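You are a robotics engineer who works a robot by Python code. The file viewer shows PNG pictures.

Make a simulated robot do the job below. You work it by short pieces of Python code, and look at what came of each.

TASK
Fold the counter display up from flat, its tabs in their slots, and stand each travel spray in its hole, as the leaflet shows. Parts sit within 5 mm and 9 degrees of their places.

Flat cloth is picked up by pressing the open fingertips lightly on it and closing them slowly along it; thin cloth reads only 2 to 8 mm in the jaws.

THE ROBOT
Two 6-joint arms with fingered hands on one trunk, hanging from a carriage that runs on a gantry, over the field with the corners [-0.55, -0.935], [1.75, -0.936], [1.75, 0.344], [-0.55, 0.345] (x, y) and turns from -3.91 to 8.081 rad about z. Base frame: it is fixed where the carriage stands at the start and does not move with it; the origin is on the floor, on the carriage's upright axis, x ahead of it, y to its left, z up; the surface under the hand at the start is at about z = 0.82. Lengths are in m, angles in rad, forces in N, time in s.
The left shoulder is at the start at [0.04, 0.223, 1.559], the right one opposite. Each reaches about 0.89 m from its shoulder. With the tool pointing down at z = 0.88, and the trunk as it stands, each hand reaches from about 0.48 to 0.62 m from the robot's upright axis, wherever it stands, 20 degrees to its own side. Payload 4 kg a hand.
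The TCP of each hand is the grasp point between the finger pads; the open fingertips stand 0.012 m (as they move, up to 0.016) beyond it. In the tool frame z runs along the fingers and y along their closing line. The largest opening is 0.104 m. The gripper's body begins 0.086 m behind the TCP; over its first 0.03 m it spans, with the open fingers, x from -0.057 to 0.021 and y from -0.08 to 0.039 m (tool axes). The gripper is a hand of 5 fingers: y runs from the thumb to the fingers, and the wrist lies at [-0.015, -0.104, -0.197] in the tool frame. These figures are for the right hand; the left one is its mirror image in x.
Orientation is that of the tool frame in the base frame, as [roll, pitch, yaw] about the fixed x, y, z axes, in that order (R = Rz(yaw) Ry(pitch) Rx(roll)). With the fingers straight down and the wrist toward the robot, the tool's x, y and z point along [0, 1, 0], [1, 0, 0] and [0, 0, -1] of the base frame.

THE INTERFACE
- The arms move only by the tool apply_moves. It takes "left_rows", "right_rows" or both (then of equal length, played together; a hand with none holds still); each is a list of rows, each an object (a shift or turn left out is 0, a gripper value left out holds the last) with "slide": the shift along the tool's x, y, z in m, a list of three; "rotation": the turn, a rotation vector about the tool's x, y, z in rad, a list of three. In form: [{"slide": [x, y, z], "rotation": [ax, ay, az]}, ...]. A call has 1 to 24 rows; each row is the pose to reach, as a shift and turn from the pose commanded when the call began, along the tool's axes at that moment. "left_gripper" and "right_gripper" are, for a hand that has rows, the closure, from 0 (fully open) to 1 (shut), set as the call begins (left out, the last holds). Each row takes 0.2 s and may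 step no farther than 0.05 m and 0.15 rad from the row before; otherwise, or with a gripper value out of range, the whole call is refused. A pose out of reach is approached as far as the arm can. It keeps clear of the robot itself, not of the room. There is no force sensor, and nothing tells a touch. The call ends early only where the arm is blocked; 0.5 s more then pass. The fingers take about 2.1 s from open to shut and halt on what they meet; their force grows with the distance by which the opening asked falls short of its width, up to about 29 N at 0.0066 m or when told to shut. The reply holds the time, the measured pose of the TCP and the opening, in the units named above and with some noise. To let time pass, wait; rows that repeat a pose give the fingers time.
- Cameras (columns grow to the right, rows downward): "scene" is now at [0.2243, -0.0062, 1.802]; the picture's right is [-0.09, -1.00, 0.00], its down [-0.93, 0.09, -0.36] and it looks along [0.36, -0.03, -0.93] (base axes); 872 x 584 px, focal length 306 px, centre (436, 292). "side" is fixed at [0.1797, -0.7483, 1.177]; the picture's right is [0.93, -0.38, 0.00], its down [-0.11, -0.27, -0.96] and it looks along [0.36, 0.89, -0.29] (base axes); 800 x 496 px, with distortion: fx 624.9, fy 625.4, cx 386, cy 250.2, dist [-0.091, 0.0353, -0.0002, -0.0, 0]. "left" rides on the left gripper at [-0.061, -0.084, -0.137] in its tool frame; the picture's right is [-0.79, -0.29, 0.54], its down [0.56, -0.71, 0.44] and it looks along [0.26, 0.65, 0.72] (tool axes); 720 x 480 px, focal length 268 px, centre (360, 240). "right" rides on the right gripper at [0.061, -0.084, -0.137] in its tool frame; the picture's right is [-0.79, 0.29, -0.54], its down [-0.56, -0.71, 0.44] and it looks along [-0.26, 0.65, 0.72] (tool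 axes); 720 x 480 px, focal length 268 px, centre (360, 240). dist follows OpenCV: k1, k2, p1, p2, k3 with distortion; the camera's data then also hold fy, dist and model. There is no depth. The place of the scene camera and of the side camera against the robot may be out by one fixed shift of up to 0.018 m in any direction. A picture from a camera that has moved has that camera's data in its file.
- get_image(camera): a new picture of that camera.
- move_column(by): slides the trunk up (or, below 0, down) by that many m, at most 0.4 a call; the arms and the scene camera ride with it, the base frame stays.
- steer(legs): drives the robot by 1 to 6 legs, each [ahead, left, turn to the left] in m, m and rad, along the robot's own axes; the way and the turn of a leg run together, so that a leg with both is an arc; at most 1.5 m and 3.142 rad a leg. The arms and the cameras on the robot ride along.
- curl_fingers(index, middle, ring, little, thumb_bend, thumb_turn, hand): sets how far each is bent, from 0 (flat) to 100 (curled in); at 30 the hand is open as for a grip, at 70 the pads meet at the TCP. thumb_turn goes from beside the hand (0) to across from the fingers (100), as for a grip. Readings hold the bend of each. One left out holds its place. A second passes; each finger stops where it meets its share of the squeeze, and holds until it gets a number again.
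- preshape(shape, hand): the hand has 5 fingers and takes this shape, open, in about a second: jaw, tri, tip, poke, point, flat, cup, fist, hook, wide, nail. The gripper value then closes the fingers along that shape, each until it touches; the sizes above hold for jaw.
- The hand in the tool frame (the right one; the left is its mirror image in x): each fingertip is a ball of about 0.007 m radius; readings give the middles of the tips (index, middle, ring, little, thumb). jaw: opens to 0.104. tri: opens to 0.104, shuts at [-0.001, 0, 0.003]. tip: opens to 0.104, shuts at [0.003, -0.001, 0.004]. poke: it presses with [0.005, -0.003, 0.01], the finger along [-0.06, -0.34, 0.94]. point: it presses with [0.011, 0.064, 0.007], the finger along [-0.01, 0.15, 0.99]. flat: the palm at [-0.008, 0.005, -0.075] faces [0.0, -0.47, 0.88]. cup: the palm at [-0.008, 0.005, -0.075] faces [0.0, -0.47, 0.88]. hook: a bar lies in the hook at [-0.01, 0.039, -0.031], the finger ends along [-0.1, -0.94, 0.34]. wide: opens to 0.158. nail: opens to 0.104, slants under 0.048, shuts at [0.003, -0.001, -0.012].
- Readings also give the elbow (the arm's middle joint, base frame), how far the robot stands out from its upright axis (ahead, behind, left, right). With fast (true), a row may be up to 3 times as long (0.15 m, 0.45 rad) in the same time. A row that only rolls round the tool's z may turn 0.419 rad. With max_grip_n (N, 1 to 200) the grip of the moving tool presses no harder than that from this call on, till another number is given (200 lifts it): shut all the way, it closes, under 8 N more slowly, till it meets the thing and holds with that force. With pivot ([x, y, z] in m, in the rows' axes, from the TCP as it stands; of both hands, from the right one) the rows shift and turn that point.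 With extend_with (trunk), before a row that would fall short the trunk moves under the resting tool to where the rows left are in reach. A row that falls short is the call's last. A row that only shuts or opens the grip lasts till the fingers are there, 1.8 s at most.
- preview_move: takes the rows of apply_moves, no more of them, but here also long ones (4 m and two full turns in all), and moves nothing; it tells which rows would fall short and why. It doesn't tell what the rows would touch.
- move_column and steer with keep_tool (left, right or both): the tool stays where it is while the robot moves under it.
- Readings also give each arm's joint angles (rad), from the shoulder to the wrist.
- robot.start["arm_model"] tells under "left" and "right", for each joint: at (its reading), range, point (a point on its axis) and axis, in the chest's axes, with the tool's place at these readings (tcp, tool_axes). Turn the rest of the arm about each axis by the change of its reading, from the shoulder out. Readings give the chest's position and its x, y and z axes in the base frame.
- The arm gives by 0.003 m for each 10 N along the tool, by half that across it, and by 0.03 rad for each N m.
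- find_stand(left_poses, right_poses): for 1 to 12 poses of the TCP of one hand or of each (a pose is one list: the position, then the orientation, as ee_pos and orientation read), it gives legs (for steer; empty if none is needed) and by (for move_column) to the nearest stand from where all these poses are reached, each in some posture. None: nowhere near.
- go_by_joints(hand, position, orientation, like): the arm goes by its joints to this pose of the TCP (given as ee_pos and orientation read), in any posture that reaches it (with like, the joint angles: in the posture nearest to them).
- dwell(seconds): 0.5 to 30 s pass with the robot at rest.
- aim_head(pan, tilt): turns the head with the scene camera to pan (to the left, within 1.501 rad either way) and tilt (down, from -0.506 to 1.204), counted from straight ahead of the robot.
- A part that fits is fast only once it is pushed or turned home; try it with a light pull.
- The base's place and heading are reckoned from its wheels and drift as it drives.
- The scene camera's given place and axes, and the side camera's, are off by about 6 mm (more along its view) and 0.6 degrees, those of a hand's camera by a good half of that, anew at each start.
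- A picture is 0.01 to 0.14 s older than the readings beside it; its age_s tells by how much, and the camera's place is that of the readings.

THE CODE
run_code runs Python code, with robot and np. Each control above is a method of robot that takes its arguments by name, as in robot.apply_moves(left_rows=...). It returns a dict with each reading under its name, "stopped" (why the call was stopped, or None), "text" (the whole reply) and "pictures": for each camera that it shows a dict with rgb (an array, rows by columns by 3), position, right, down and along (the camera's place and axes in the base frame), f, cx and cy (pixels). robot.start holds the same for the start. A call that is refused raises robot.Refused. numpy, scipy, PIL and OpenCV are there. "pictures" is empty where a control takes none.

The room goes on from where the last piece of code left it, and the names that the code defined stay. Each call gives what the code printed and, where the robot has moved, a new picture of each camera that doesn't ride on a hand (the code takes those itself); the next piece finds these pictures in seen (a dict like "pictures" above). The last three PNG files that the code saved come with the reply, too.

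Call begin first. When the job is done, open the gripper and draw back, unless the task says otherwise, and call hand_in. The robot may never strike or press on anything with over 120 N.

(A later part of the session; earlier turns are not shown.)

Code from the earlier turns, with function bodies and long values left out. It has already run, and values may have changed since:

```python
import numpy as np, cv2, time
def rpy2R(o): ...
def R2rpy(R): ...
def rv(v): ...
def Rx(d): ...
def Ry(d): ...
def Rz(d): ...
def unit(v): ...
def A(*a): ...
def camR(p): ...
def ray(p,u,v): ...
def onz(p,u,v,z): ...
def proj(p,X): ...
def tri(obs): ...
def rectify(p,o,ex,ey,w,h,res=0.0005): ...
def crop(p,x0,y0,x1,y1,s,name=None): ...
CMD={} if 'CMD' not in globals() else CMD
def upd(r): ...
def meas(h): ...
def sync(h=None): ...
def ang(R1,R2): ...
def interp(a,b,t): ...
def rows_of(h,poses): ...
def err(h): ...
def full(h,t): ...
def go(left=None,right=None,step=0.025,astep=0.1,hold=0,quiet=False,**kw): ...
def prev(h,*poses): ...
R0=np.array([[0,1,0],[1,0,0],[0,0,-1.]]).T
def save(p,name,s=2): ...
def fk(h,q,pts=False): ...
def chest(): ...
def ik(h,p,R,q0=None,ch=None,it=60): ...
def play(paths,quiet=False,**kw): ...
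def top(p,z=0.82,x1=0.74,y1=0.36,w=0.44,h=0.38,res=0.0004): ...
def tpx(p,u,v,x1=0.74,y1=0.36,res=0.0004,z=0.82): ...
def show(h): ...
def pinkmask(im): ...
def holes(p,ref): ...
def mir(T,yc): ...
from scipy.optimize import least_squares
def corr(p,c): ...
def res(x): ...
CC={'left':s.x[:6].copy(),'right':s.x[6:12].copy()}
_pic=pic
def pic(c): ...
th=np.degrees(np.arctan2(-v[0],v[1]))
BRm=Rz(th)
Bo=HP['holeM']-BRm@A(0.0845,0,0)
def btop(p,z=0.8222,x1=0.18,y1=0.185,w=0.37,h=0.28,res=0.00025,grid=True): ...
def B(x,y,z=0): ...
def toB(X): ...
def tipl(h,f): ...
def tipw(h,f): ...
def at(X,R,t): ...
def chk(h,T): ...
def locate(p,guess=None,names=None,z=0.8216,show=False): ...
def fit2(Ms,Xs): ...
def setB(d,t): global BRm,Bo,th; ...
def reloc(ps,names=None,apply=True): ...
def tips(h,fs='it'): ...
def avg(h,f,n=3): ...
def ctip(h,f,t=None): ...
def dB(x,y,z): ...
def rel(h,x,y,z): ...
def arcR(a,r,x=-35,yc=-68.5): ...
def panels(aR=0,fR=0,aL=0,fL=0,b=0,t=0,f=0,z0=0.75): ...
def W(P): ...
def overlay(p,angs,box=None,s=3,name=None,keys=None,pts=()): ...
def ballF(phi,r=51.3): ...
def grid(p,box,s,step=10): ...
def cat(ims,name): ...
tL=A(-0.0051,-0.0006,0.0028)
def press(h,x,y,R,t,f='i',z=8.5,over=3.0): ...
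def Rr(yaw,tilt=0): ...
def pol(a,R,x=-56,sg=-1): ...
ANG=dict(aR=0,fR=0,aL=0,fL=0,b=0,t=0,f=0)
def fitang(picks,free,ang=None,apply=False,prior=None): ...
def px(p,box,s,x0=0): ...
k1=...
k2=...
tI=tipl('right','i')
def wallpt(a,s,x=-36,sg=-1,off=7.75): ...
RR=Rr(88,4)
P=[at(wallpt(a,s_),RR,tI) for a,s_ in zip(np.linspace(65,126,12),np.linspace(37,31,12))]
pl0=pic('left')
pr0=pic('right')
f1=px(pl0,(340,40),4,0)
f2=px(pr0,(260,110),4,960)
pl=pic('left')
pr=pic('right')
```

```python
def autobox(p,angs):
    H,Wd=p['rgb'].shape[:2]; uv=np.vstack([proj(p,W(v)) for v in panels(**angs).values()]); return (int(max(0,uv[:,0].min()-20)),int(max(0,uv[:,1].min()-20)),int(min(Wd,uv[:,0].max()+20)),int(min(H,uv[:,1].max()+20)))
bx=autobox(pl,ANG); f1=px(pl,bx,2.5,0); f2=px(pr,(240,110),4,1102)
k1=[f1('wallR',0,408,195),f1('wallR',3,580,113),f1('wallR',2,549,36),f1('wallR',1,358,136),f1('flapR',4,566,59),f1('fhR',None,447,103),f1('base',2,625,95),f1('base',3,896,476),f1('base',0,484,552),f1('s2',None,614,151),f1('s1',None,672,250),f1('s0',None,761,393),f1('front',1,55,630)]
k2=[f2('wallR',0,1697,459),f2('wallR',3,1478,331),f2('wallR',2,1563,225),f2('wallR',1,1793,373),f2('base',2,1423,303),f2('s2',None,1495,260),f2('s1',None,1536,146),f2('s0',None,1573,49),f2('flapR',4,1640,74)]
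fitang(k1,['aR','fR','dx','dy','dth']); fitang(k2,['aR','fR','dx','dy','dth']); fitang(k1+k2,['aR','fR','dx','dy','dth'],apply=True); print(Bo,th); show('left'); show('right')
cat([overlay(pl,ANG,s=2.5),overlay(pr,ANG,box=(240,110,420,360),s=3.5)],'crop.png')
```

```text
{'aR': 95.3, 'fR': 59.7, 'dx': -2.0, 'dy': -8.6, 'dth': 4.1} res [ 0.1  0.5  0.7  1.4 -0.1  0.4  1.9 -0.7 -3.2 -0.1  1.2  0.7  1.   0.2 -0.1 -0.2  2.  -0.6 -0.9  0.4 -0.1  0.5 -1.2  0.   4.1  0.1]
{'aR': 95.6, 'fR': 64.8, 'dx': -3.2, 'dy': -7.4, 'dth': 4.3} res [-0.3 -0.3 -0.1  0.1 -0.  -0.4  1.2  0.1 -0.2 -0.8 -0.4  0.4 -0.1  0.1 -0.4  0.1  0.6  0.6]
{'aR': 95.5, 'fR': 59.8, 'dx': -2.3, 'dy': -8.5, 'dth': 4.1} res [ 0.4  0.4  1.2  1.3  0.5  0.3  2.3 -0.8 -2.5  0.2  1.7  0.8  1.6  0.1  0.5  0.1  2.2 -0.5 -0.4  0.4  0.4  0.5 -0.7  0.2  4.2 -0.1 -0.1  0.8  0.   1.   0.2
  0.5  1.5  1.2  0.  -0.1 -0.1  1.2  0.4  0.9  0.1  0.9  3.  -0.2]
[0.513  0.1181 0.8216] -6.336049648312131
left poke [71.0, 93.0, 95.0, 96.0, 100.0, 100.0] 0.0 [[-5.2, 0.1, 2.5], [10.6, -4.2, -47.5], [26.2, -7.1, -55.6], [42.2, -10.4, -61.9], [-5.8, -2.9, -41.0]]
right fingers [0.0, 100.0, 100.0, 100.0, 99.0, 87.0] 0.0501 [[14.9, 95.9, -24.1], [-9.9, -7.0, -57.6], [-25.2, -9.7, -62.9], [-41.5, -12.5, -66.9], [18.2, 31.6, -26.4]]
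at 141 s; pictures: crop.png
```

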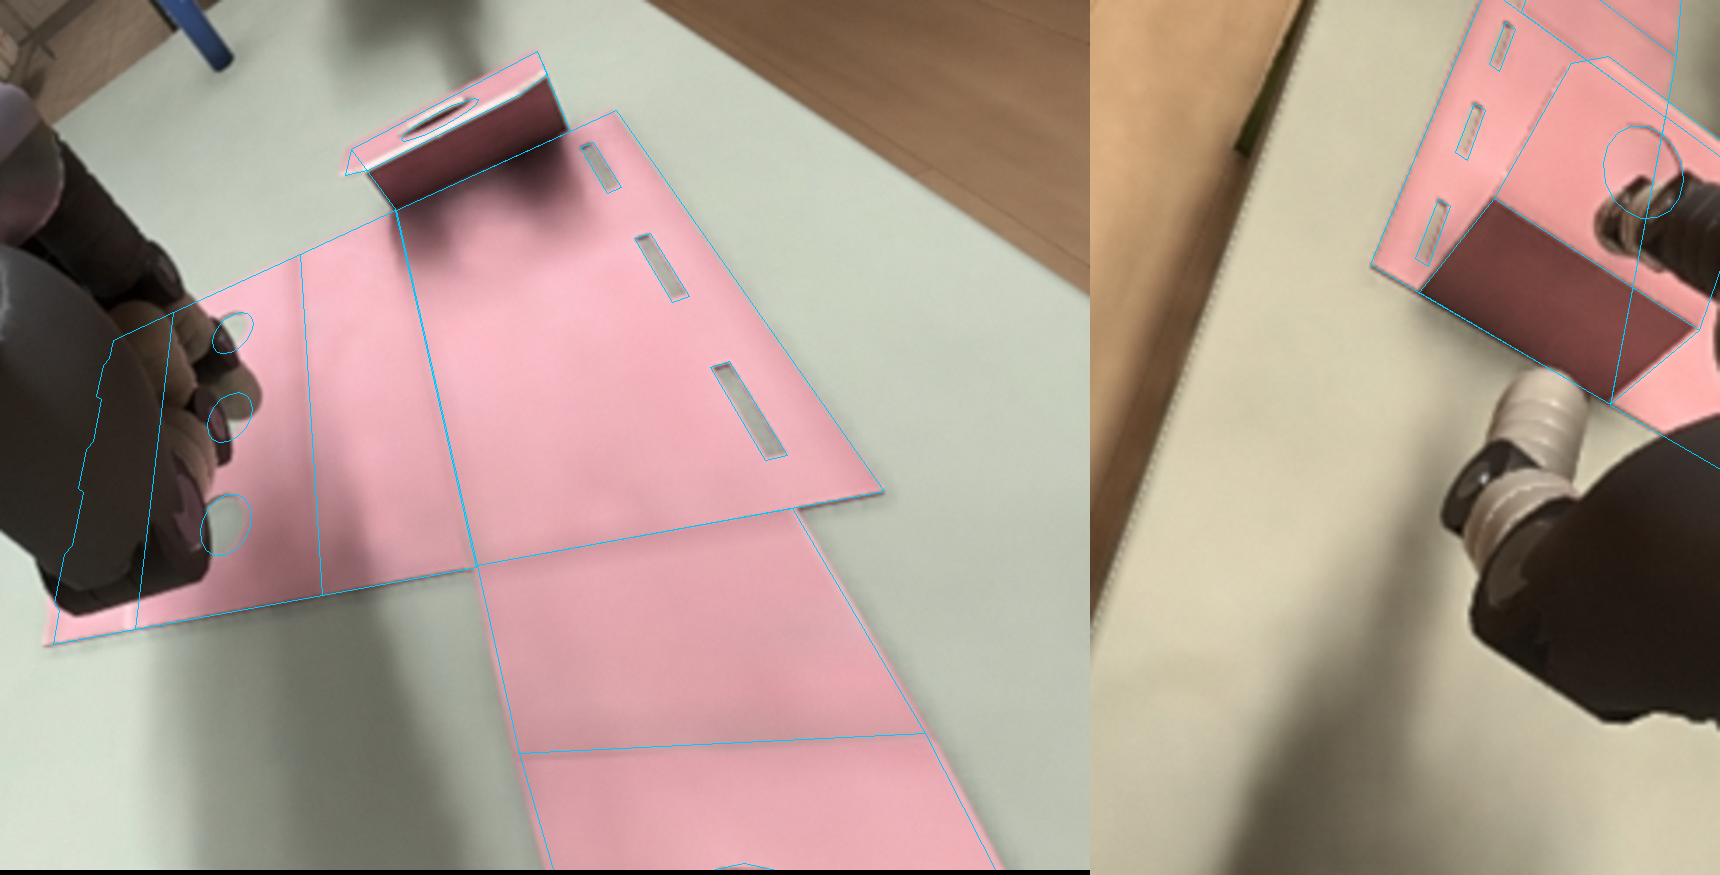

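```python
def Rl(yaw,tilt=0): return Rz(th-yaw)@Ry(tilt)@R0
go(left=at(B(0,130,110),Rl(80,-8),tL),right=at(B(-30,-130,120),Rr(88,0),tI),quiet=True)
upd(robot.preshape(shape='poke',hand='right')); upd(robot.preshape(shape='nail',hand='left'))
play({'left':[CMD['left']]*8},quiet=True,left_gripper=0.6); upd(robot.dwell(seconds=1.0)); show('left'); show('right')
tP=A(0.0052,-0.0003,0.0026); tT=tipl('left','t')
RR=Rr(88,-18); RL=Rl(90,-8)
TRs=[at(B(30,-60,120),RR,tP),at(B(32,-15,60),RR,tP),at(B(32,-15,5),RR,tP)]; TLs=[at(B(-22,186,50),RL,tT),at(B(-22,186,5),RL,tT),at(B(-22,135,55),RL,tT)]
print(chk('right',TRs[-1])); print(prev('right',*TRs)[:250]); print(chk('left',TLs[1])); print(prev('left',*TLs)[:250])
```

```text
left nail [64.0, 93.0, 95.0, 96.0, 40.0, 100.0] 0.0416 [[-7.9, 27.3, -12.0], [10.6, -4.2, -47.5], [26.2, -7.1, -55.6], [42.2, -10.4, -61.9], [-1.1, -28.6, -12.4]]
right poke [71.0, 93.0, 95.0, 96.0, 100.0, 100.0] 0.0 [[4.2, -0.6, 3.0], [-10.2, -3.1, -47.5], [-25.6, -6.7, -55.3], [-42.3, -11.1, -62.2], [6.7, -3.3, -41.2]]
right q=[ 0.54 -0.14  0.    0.9   0.85 -1.31 -1.54] e=0.0001 elbow=[ 0.24 -0.06  1.1 ] wrist=[ 0.54 -0.06  0.98]
every row is in reach
right fingertips at the last pose, as now bent (base frame): [[0.543, 0.099, 0.824], [0.555, 0.079, 0.871], [0.57, 0.071, 0.878], [0.586, 0.064, 0.883], [0.54, 0.084, 0.866]]
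left q=[ 0.52  0.03  0.    0.97  0.8  -1.6  -1.72] e=0.0001 elbow=[0.24 0.35 1.1 ] wrist=[0.54 0.4  1.  ]
every row is in reach
left fingertips at the last pose, as now bent (base frame): [[0.493, 0.201, 0.883], [0.515, 0.234, 0.913], [0.531, 0.236, 0.921], [0.548, 0.239, 0.927], [0.506, 0.255, 0.876]]
at 150 s; pictures: scene, side
```

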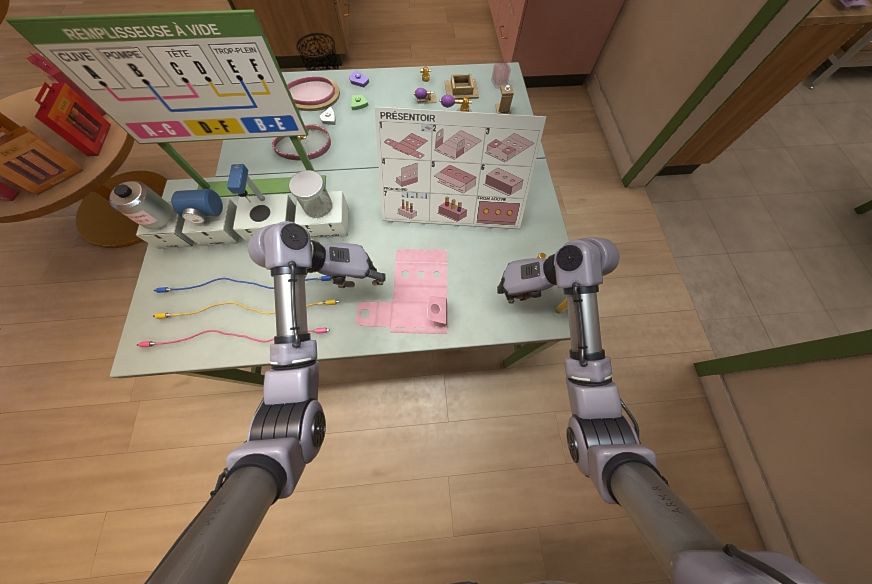

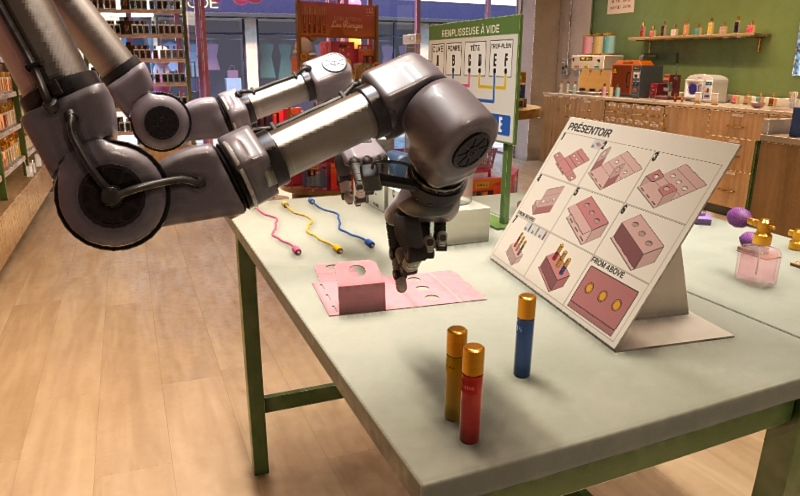

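```python
RL=Rl(84,-8)
go(left=at(B(-35,183,70),RL,tT),right=TRs[0],quiet=True)
go(left=at(B(-35,183,45),RL,tT),right=TRs[1],hold=2,quiet=True)
pl=pic('left'); pr=pic('right')
def press(h,x,y,R,t,f='i',z=8.3,over=3.5):
    go(**{h:at(B(x,y,z+10),R,t)},step=0.015,hold=2,quiet=True)
    go(**{h:at(B(x,y,z-over),R,t)},step=0.004,hold=2,quiet=True); print('press',h,*[np.round(v,1) for v in avg(h,f,2)],np.round(tipl(h,f)*1000,1))
press('right',32,-15,RR,tP,over=4)
go(left=at(B(-35,183,16),RL,tT),step=0.01,hold=1,quiet=True); print(avg('left','t'))
cat([overlay(pl,ANG,s=2.2),overlay(pr,ANG,s=2.2)],'crop.png')
```

```text
press right [ 33.6 -14.9   7.4] [0.7 0.3 3.5] [ 4.2 -0.6  3. ]
(array([-35.2628, 180.5155,  17.2011]), array([-0.4576, -2.4372,  1.199 ]))
at 157 s; pictures: scene, side, crop.png
```

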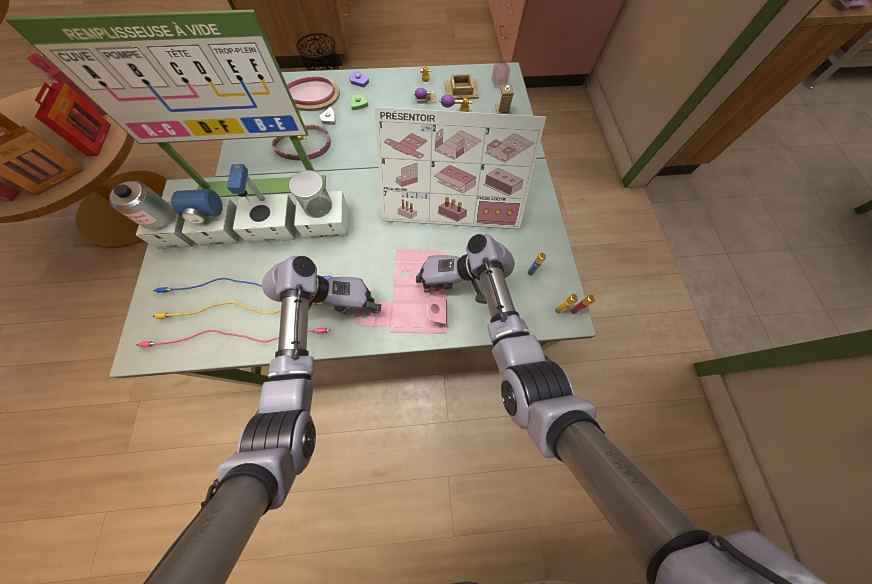

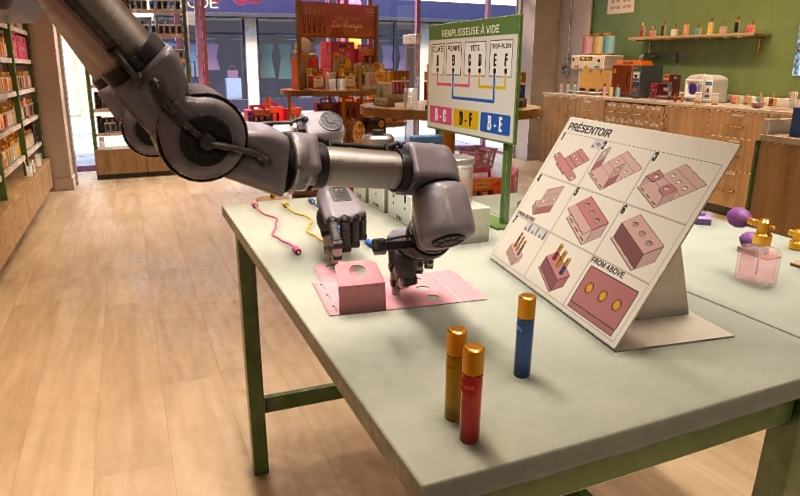

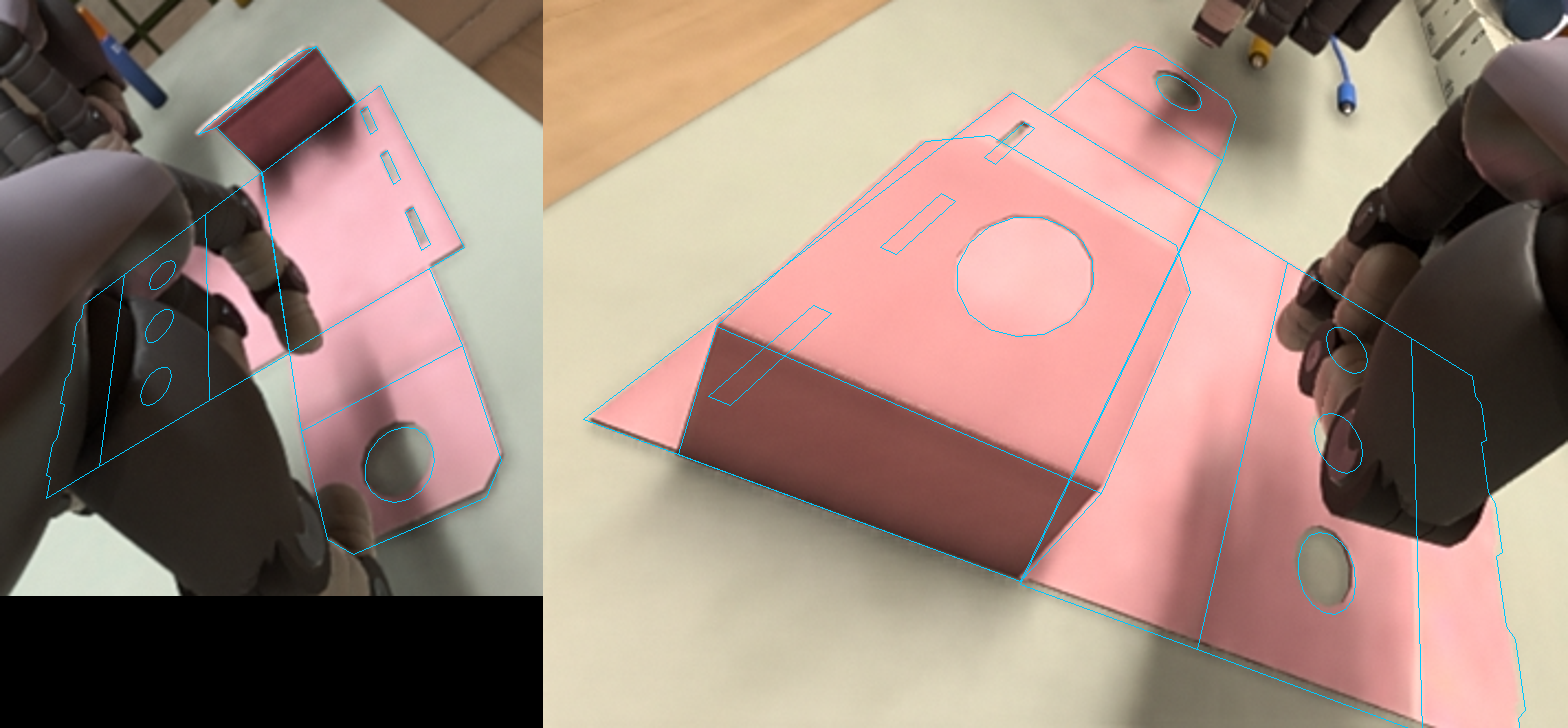

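```python
def trim(h,n=4,w=1.0):
    e=avg(h,'i',n)[1]; CMD[h]=(CMD[h][0]+w*e/1000,CMD[h][1]); return e
print(trim('left',w=0.7))
go(left=at(B(-35,182,5.3),RL,tT),step=0.004,hold=2,quiet=True); print(avg('left','t'))
go(left=at(B(-35,176,5.3),RL,tT),step=0.003,hold=1,quiet=True); print(avg('left','t'))
go(left=at(B(-35,172.6,5.3),RL,tT),step=0.002,hold=1,quiet=True); print(avg('left','t'))
def ballFL(phi,r=51.3): return A(-35,117+r*np.cos(np.radians(phi))+4.5,r*np.sin(np.radians(phi))+5.5)
ims=[]
for ph in [[2,4,7,10,14]]:
    P=[at(B(*ballFL(a)),RL,tT) for a in ph]; play({'left':P+[P[-1]]},quiet=True)
    print(np.round(ctip('left','t',tT),1),avg('left','t',2))
    pr=pic('right'); pl=pic('left')
cat([overlay(pl,dict(ANG,fL=14),box=(320,170,500,420),s=3),overlay(pr,dict(ANG,fL=14),box=(160,60,340,260),s=3.7)],'crop.png')
```

```text
[-0.4576 -2.4372  1.199 ]
(array([-33.7409, 182.9341,   8.4376]), array([2.1528, 1.3567, 0.899 ]))
(array([-30.4731, 178.6825,   7.0437]), array([3.215, 1.32 , 0.999]))
(array([-32.3192, 177.2895,   7.2835]), array([1.6902, 3.4992, 1.299 ]))
[-35.  171.3  17.9] (array([-33.0977, 174.2495,  17.9088]), array([ 2.4363,  2.815 , -2.0116]))
at 162 s; pictures: scene, side, crop.png
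```

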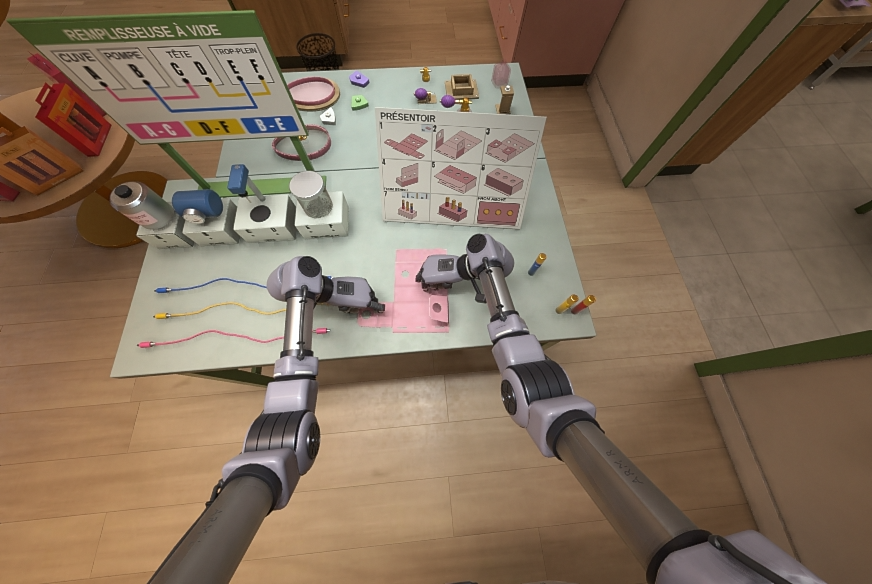

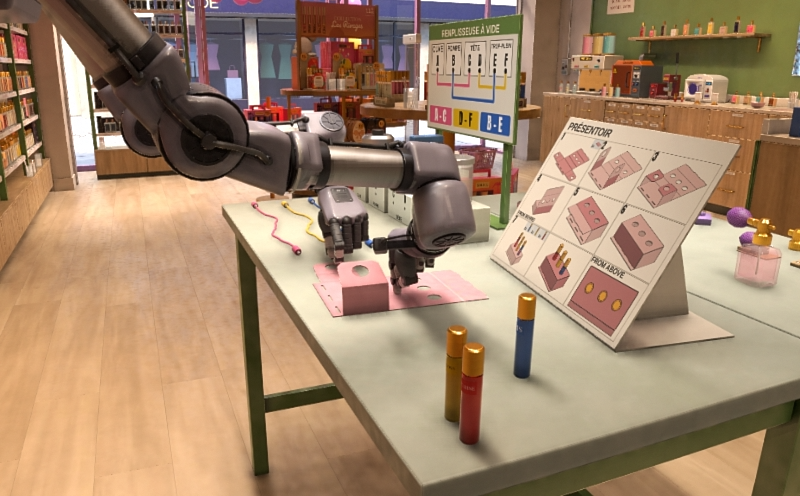

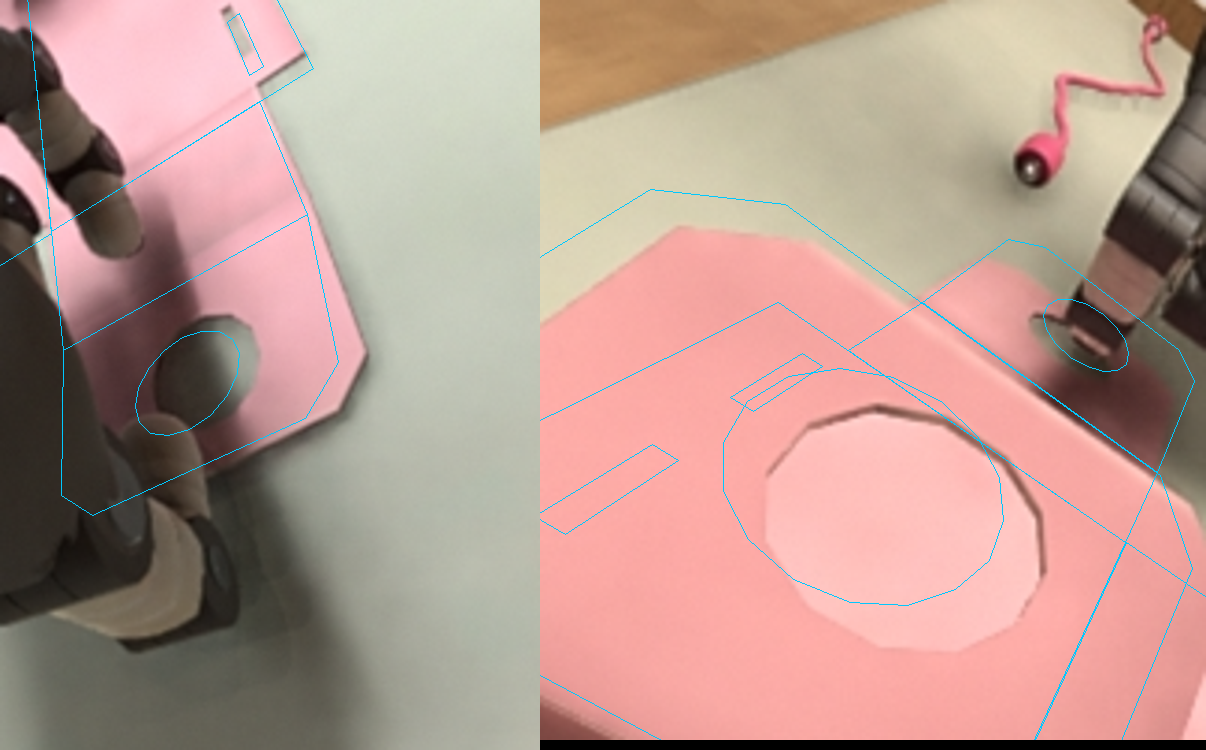

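```python
go(left=at(B(-45,183,60),RL,tT),step=0.012,hold=2,quiet=True)
pl=pic('left'); pr=pic('right'); print(avg('right','i'),tipl('right','i'))
reloc([pl],names=['slotL','slotM','slotR','wHoleL'])
cat([overlay(pl,ANG,s=3),overlay(pr,ANG,box=(60,60,460,400),s=2.5)],'crop.png')
```

```text
(array([ 35.3891, -17.5686,   7.3151]), array([2.8567, 1.8606, 3.4345])) [ 0.0043 -0.0049  0.0015]
left ['wHoleL', 'slotR', 'slotM', 'slotL'] (array([ 2.9041, -3.1491]), np.float64(1.539904573962818), np.float64(0.5891157977821138))
fit [ 2.9041 -3.1491] 1.539904573962818 0.5891157977821138
at 164 s; pictures: scene, side, crop.png
```

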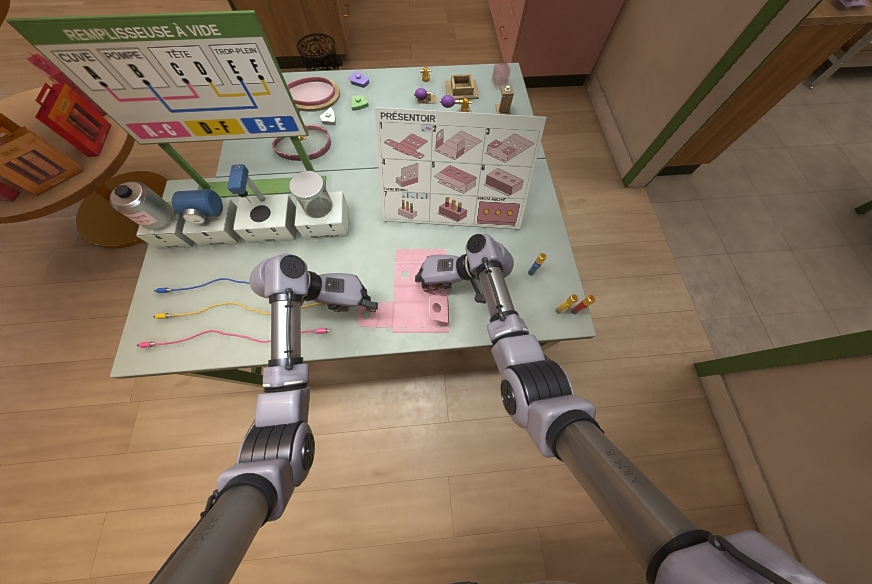

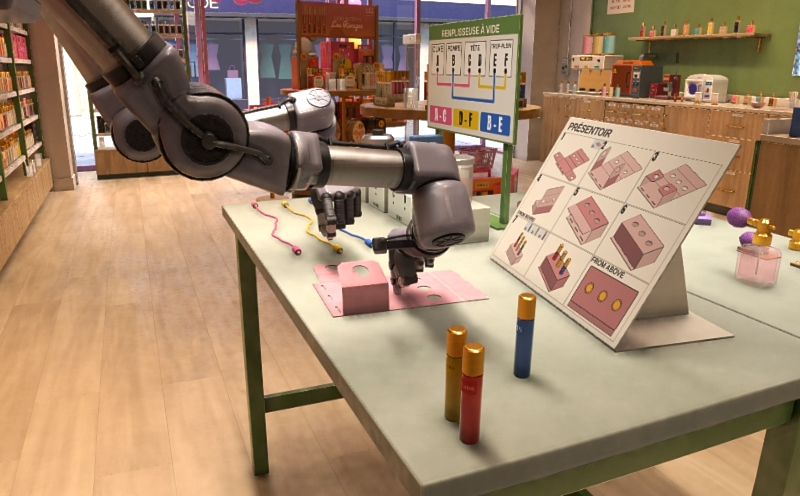

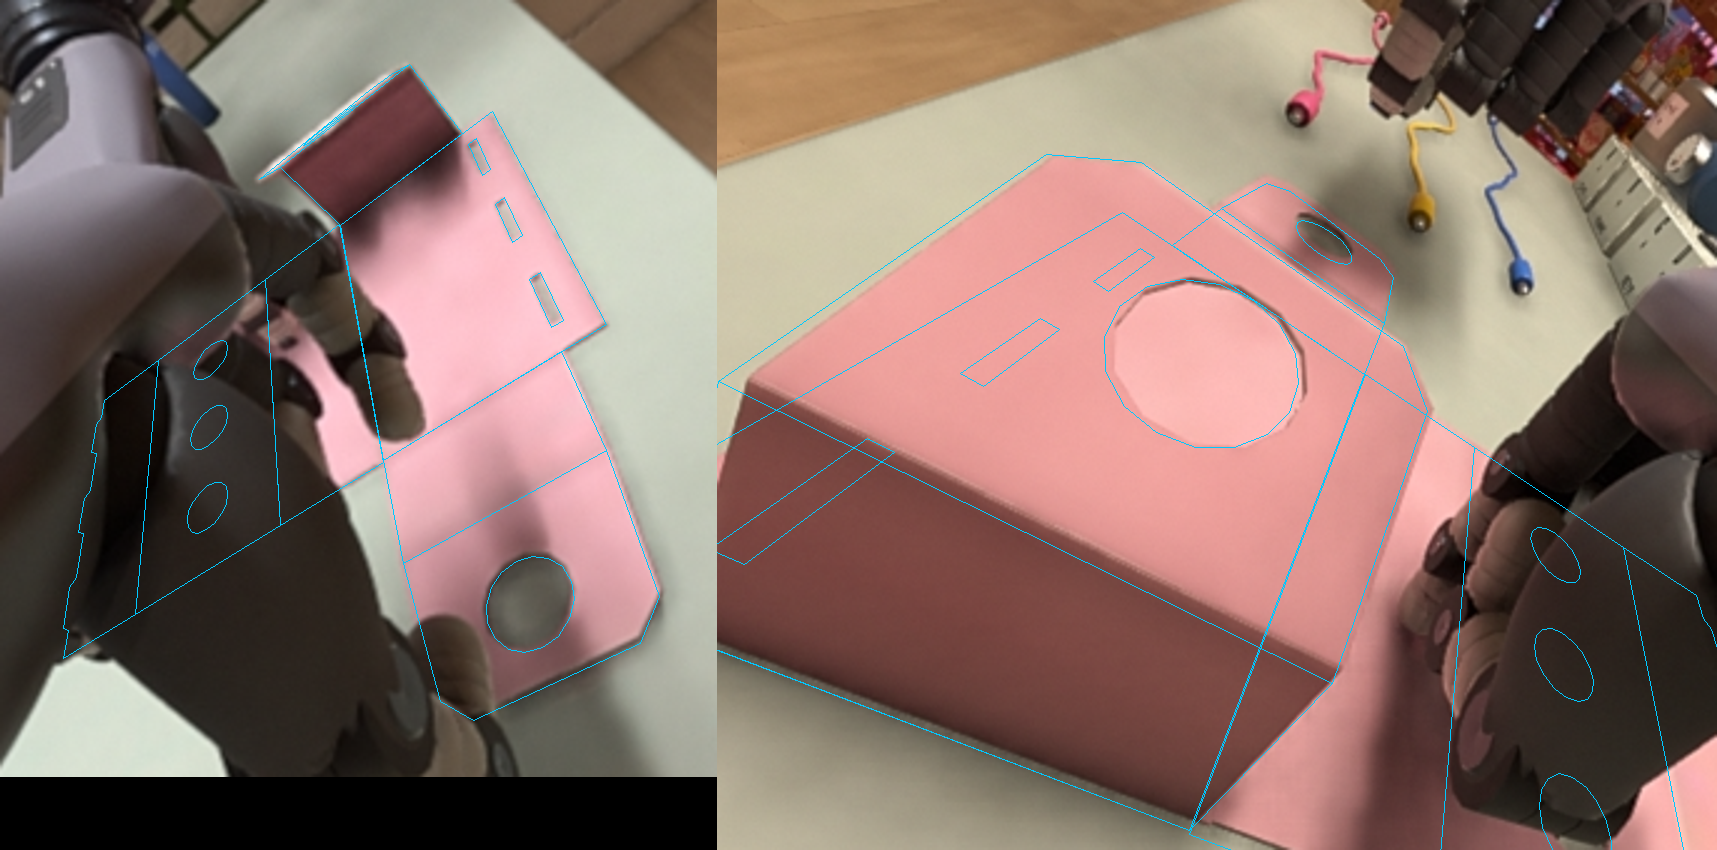

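```python
go(left=at(B(-30,182,20),RL,tT),step=0.015,hold=1,quiet=True); print(avg('left','t'))
go(left=at(B(-30,181,5.3),RL,tT),step=0.005,hold=1,quiet=True); print(avg('left','t'))
go(left=at(B(-30,173.5,5.3),RL,tT),step=0.003,hold=1,quiet=True); print(avg('left','t'),tipl('right','i'))
def ballFL(phi,r=51.3): return A(-30,117+r*np.cos(np.radians(phi))+4.5,r*np.sin(np.radians(phi))+5.5)
P=[at(B(*ballFL(a,r)),RL,tT) for a,r in [(0,51),(2,50.3),(4,49.8),(7,49.4),(10,49),(14,48.7),(18,48.5)]]; play({'left':P},quiet=True)
print(np.round(ctip('left','t',tT),1),avg('left','t',2),tipl('right','i'))
pr=pic('right'); pl=pic('left')
cat([overlay(pl,dict(ANG,fL=18),box=(320,170,500,420),s=3),overlay(pr,dict(ANG,fL=18),box=(200,60,380,260),s=3.7)],'crop.png')
```

```text
(array([-29.7434, 182.7587,  20.8975]), array([0.791 , 0.2869, 0.399 ]))
(array([-28.6134, 182.0462,   6.8523]), array([1.0746, 1.3834, 0.899 ]))
(array([-28.1668, 177.1509,   5.7685]), array([1.4017, 2.5571, 0.099 ])) [ 0.0043 -0.0049  0.0015]
[-30.  167.6  20.5] (array([-31.513 , 173.0679,  19.7021]), array([-0.4072,  3.8103, -0.6884])) [ 0.0043 -0.0049  0.0015]
at 169 s; pictures: scene, side, crop.png
```

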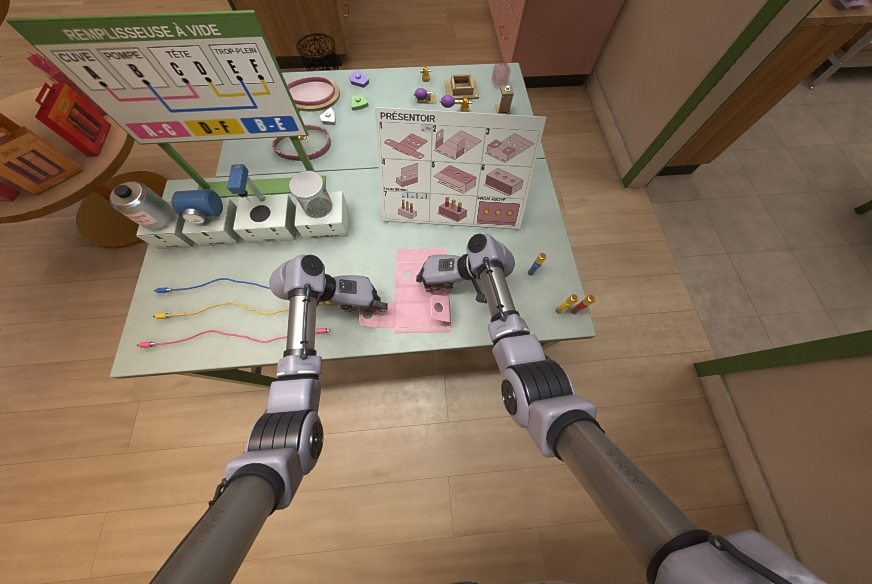

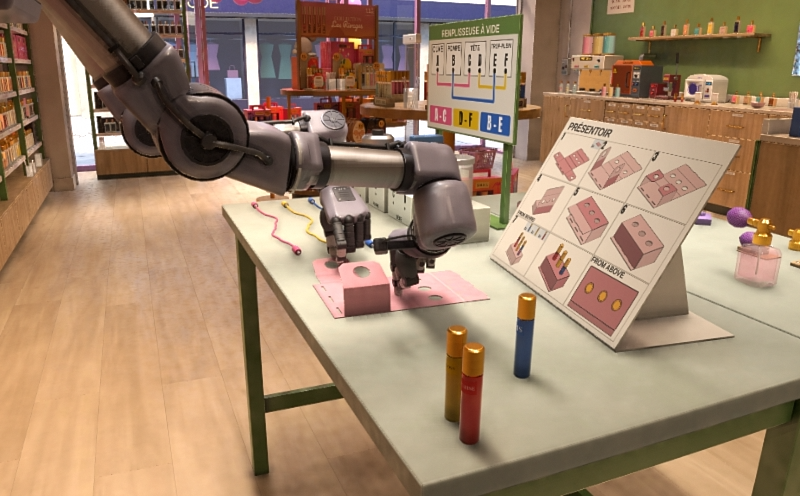

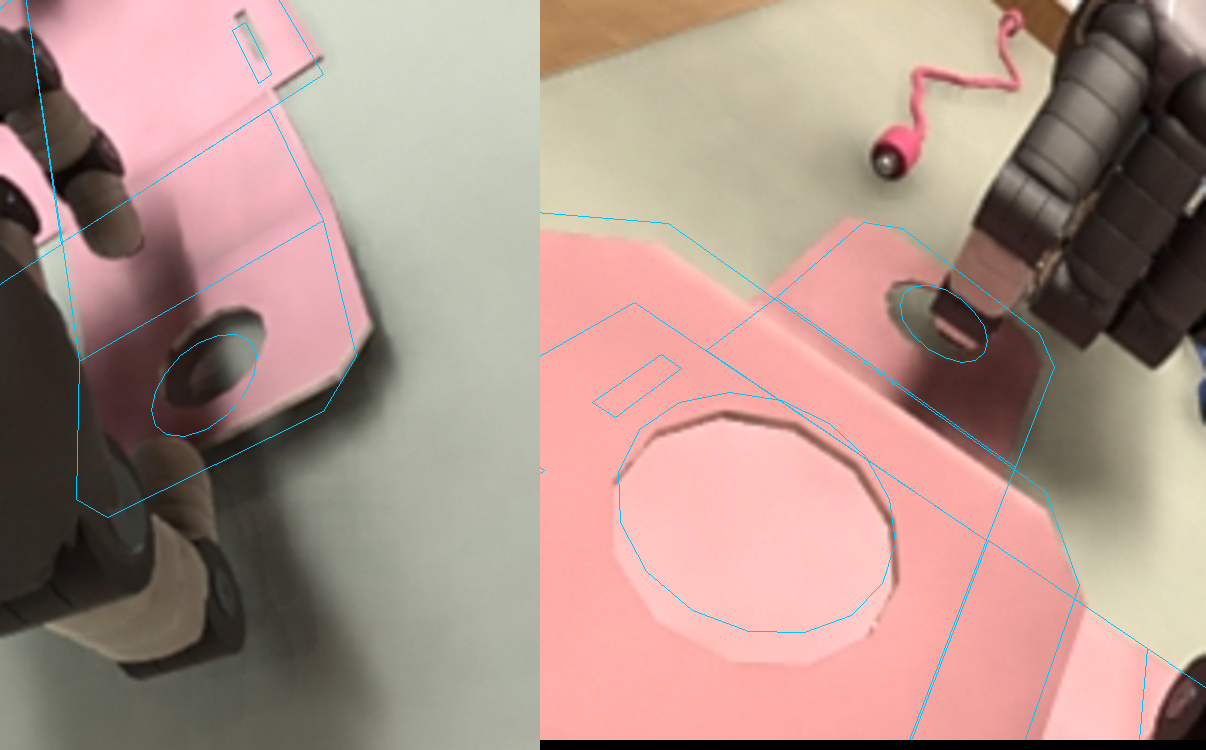

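```python
def ballFL(phi,r=51.3,yc=117): return A(-30,yc+r*np.cos(np.radians(phi))+4.5,r*np.sin(np.radians(phi))+5.5)
P=[at(B(*ballFL(a,r,yc)),RL,tT) for a,r,yc in [(22,49.3,116),(27,50,115),(32,50.5,114),(38,51,113.5),(44,51,113.5),(50,51,113),(56,51,113),(61,51,113),(66,51,113)]]; play({'left':P+[P[-1]]},quiet=True)
print(np.round(ctip('left','t',tT),1),avg('left','t',2),tipl('right','i'))
pl0=pic('left')
go(left=rel('left',0,12,6),step=0.004,quiet=True)
go(left=at(B(-45,185,70),RL,tT),step=0.012,hold=2,quiet=True)
pl=pic('left'); reloc([pl],names=['slotL','slotM','slotR'])
cat([overlay(pl0,dict(ANG,fL=66),box=(320,170,520,440),s=3),overlay(pl,dict(ANG,fL=40),box=(320,100,540,400),s=3)],'crop.png')
```

```text
[-30.  138.2  52.1] (array([-29.3364, 137.4435,  55.6183]), array([1.1495, 1.8901, 1.7082])) [0.0061 0.0014 0.0027]
code16:18: RuntimeWarning: Mean of empty slice.
  Ms=np.array(Ms);Xs=np.array(Xs); a=Ms-Ms.mean(0); b=Xs-Xs.mean(0)
numpy/_core/_methods.py:144: RuntimeWarning: invalid value encountered in scalar divide
  ret = ret.dtype.type(ret / rcount)
Traceback (most recent call last):
  File "code43", line 8, in <module>
    pl=pic('left'); reloc([pl],names=['slotL','slotM','slotR'])
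                    ~~~~~^^^^^^^^^^^^^^^^^^^^^^^^^^^^^^^^^^^^^^
  File "code16", line 30, in reloc
    d,t,e=fit2(Ms,Xs); print('fit',d,t,e)
          ~~~~^^^^^^^
  File "code16", line 19, in fit2
    t=np.arctan2((a[:,0]*b[:,1]-a[:,1]*b[:,0]).sum(),(a*b).sum()); R=np.array([[np.cos(t),-np.sin(t)],[np.sin(t),np.cos(t)]])
                  ~^^^^^
IndexError: too many indices for array: array is 1-dimensional, but 2 were indexed
at 175 s; pictures: scene, side
```

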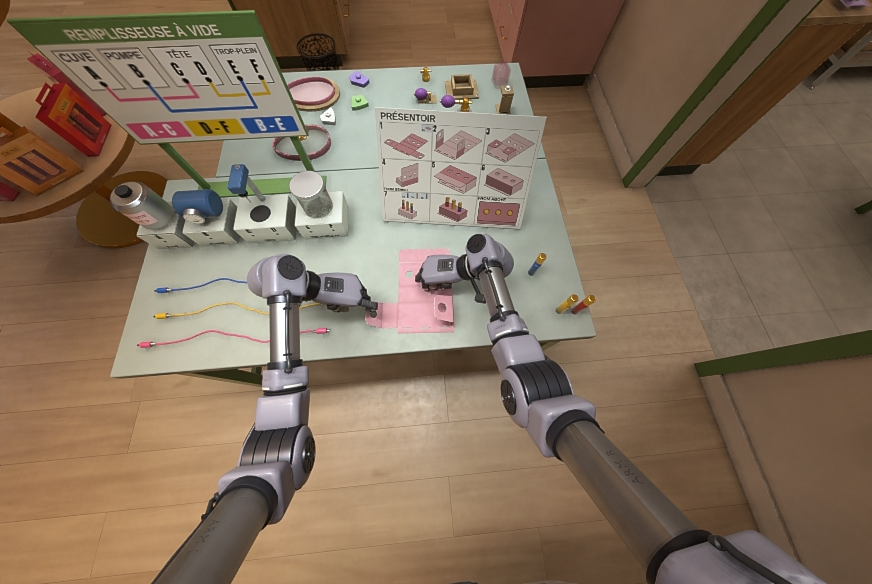

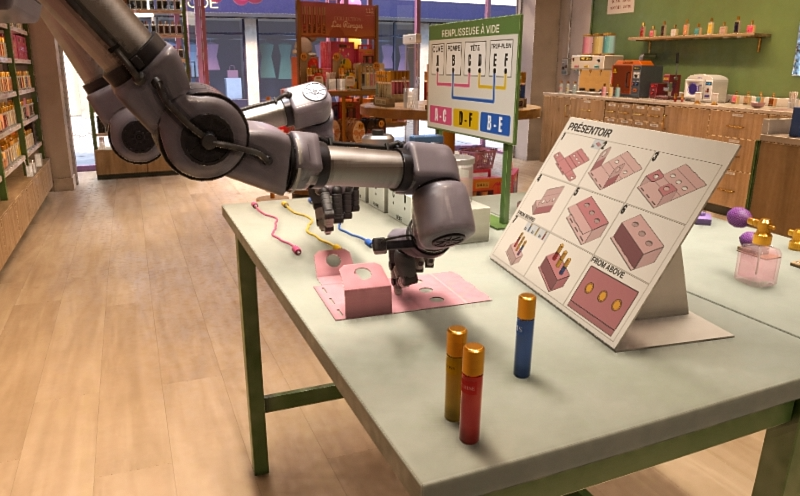

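```python
from scipy.optimize import minimize
def classify(p):
    im=cv2.GaussianBlur(p['rgb'].astype(np.float32),(0,0),0.5); R_,G_,B_=im[...,0],im[...,1],im[...,2]
    m=(R_-G_)/(R_+G_+1); side=p['cam']=='side'
    lo,hi=(0.045,0.085) if side else (0.04,0.11)
    card=np.clip((m-lo)/(hi-lo),0,1)*(B_>(0.83 if side else 0.88)*G_)*(R_>70)
    tab=np.clip((hi-m)/(hi-lo),0,1)*(G_>70)*(G_>B_-2)
    return card,tab
HOLES=['fhR','fhL','h0','h1','h2','s0','s1','s2']; OWN={'flapR':['fhR'],'flapL':['fhL'],'top':['h0','h1','h2'],'base':['s0','s1','s2']}
def sil(p,a,box,ss=3):
    pn=panels(**{k:a[k] for k in ANG}); Rm=BRm@Rz(a['dth']); o=B(a['dx'],a['dy'],a['dz'])
    M=np.zeros(((box[3]-box[1])*ss,(box[2]-box[0])*ss),np.uint8)
    f=lambda V:np.round(((proj(p,o+V@Rm.T/1000)-A(box[0],box[1])+0.5)*ss-0.5)*16).clip(-2e6,2e6).astype(np.int32)
    for k,V in pn.items():
        if k in HOLES: continue
        cv2.fillPoly(M,[f(V)]+[f(pn[h]) for h in OWN.get(k,[])],255,cv2.LINE_8,4)
    return cv2.resize(M,(box[2]-box[0],box[3]-box[1]),interpolation=cv2.INTER_AREA).astype(np.float32)/255
def silfit(ps,free,ang=None,apply=False,coarse=0):
    a0=dict(ang or ANG); a0.update(dx=0,dy=0,dth=0,dz=0); D=[]
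    for p in ps:
        b=autobox(p,{k:a0[k] for k in ANG}); H,Wd=p['rgb'].shape[:2]; b=(max(0,b[0]-25),max(0,b[1]-25),min(Wd,b[2]+25),min(H,b[3]+25))
        c,t=classify(p); dist=np.linalg.norm(np.array(p['position'])-Bo)/p['f']*1000
        D.append((p,b,(c-t)[b[1]:b[3],b[0]:b[2]],min(dist,1.3)))
    def cost(x):
        a=dict(a0); a.update(zip(free,x)); return -sum(float((sil(p,a,b)*w).sum())*d for p,b,w,d in D)+sum(0.02*(xi-a0[k])**2 for xi,k in zip(x,free))
    x=np.array([a0[k] for k in free],float); sc=np.array([1 if k in('dx','dy','dz') else 0.6 if k=='dth' else 2 for k in free])
    best=cost(x)
    for st in ([8] if coarse else [])+[4,2,1,0.5,0.25]:
        for it in range(12):
            imp=False
            dirs=[np.eye(len(x))[i] for i in range(len(x))]+[np.eye(len(x))[i]+s_*np.eye(len(x))[j] for i in range(len(x)) for j in range(i) for s_ in (1,-1)]
            for d in dirs:
                for s_ in (1,-1):
                    c=cost(x+s_*st*sc*d)
                    if c<best-1e-3: best=c; x=x+s_*st*sc*d; imp=True; break
            if not imp: break
    a=dict(a0); a.update(zip(free,x)); print([p['cam'] for p in ps],{k:round(float(a[k]),1) for k in free})
    if apply:
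        for k in ANG: ANG[k]=float(a[k])
        setB(A(a['dx'],a['dy']),a['dth'])
    return a
t0=time.time(); silfit([pl],['dx','dy','dth','fL'],dict(ANG,fL=40),apply=True,coarse=1); print(time.time()-t0,Bo,th)
sd=pic('side')
cat([overlay(pl0,dict(ANG,fL=66),box=(320,170,520,440),s=2.5),overlay(pl,ANG,box=(320,100,540,400),s=2.3),overlay(sd,ANG,box=(300,235,500,335),s=4.5)],'crop.png')
```

```text
['left'] {'dx': -1.0, 'dy': -14.2, 'dth': 1.2, 'fL': 44.5}
1.9078114032745361 [0.5134 0.1006 0.8216] -3.5961450743493133
at 175 s; pictures: crop.png
```

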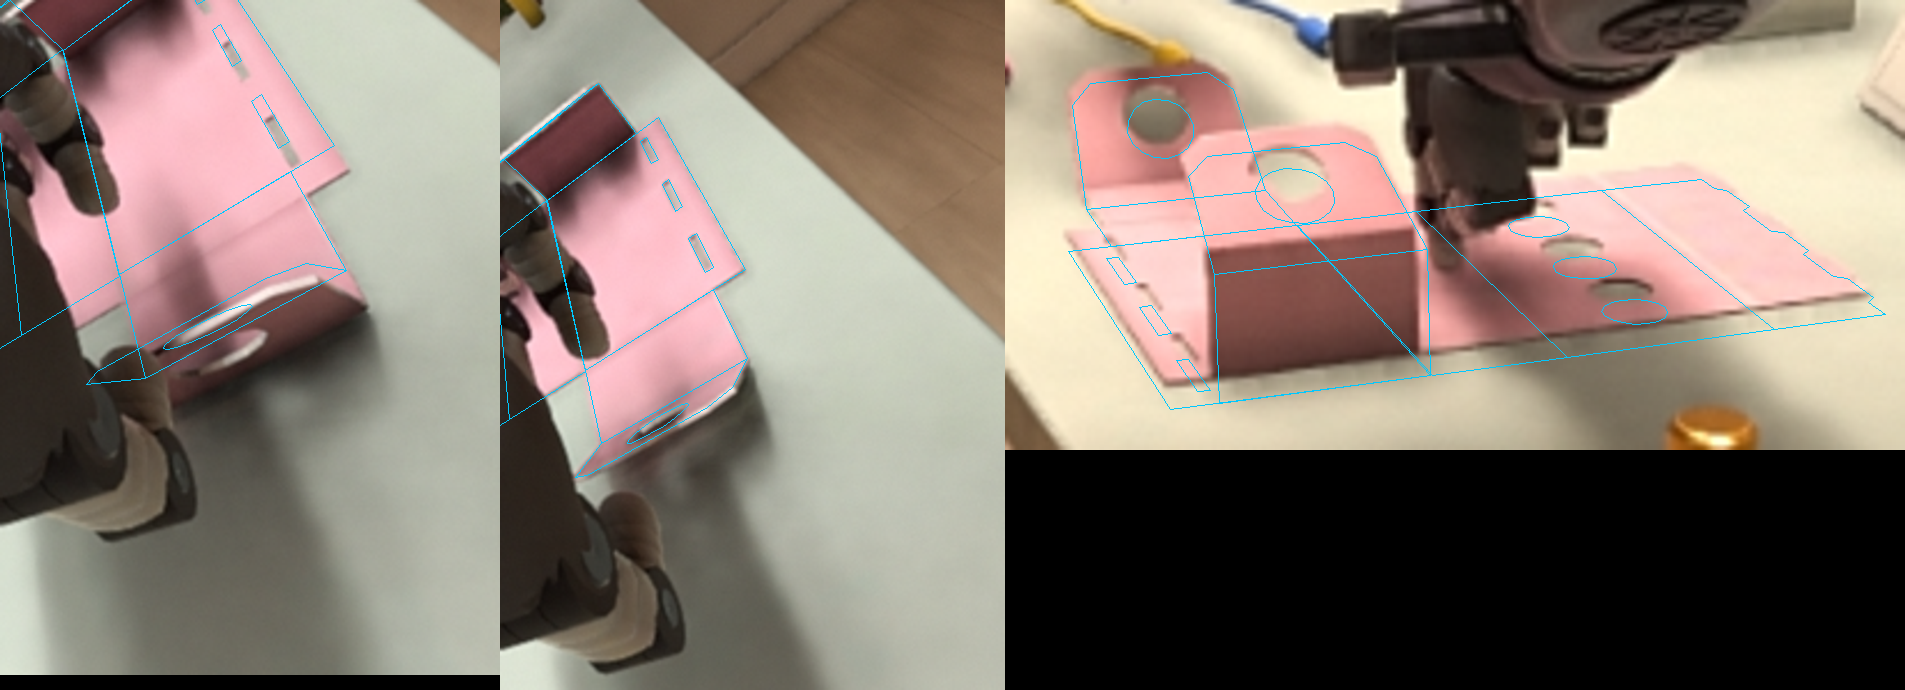

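```python
pn=panels(**ANG); obs=[]
for k,i,u,v in [('base',3,1066,231),('base',2,1163,383),('wallR',3,1213,378),('wallR',0,1419,349),('wallR',2,1207,247),('wallR',1,1416,227),('front',-2,1868,295),('h2',None,1620,289),('h1',None,1572,247),('fhR',None,1287,172)]:
    obs.append((B(*(pn[k].mean(0) if i is None else pn[k][i])),300+(u-1005)/4.5-0.5,235+v/4.5-0.5))
for (x,y),u,v in [((-86.5,75),122,279),((-86.5,-75),189,510),((164.5,-75.5),1314,425),((84.5,45),829,272),((84.5,0),878,336),((84.5,-45),929,400),((-35.4,148),288,175),((-35.4,-148),481,620)]:
    obs.append((A(0.5189,0.1266,0.8215)+Rz(-10.74)@A(x,y,0)/1000,300+u/7-0.5,240+v/7-0.5))
raw=_pic('side')
def res(c): q=corr(raw,c); return np.r_[np.concatenate([proj(q,X)[0]-A(u,v) for X,u,v in obs])/0.7,c[:3]/0.012,c[3:]/0.01]
s_=least_squares(res,np.zeros(6),loss='soft_l1'); print(s_.x,np.round(s_.fun*0.7,1)); CC['side']=s_.x
print('hold err',err('right'),tipl('right','i'))
sd=pic('side'); silfit([sd],['dx','dy','dth','fL','fR'])
overlay(sd,ANG,box=(300,235,500,335),s=6,name='crop.png',pts=[tipw('right','i'),tipw('left','i'),tipw('left','t')]);
```

```text
[ 0.0061  0.0139 -0.0138  0.0082 -0.0036 -0.0021] [-0.   0.6  0.3  0.2 -0.  -0.   0.5  0.7  0.1  0.8  0.4  0.1  0.7  0.2  0.8  0.7  0.7  0.7  0.2  0.5 -0.4 -0.6 -0.8 -1.5 -1.  -0.9 -0.1 -0.2 -0.5 -0.7 -0.6
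 -0.5  0.1 -0.1 -0.4 -0.6  0.4  0.8 -0.8  0.6 -0.3 -0.1]
hold err (array([2.7567, 3.4606, 2.7345]), array([ 0.4451, -0.2964,  0.1098])) [ 0.0055 -0.0077 -0.0002]
['side'] {'dx': -1.0, 'dy': -2.2, 'dth': 0.6, 'fL': 49.5, 'fR': 57.3}
at 175 s; pictures: crop.png
```

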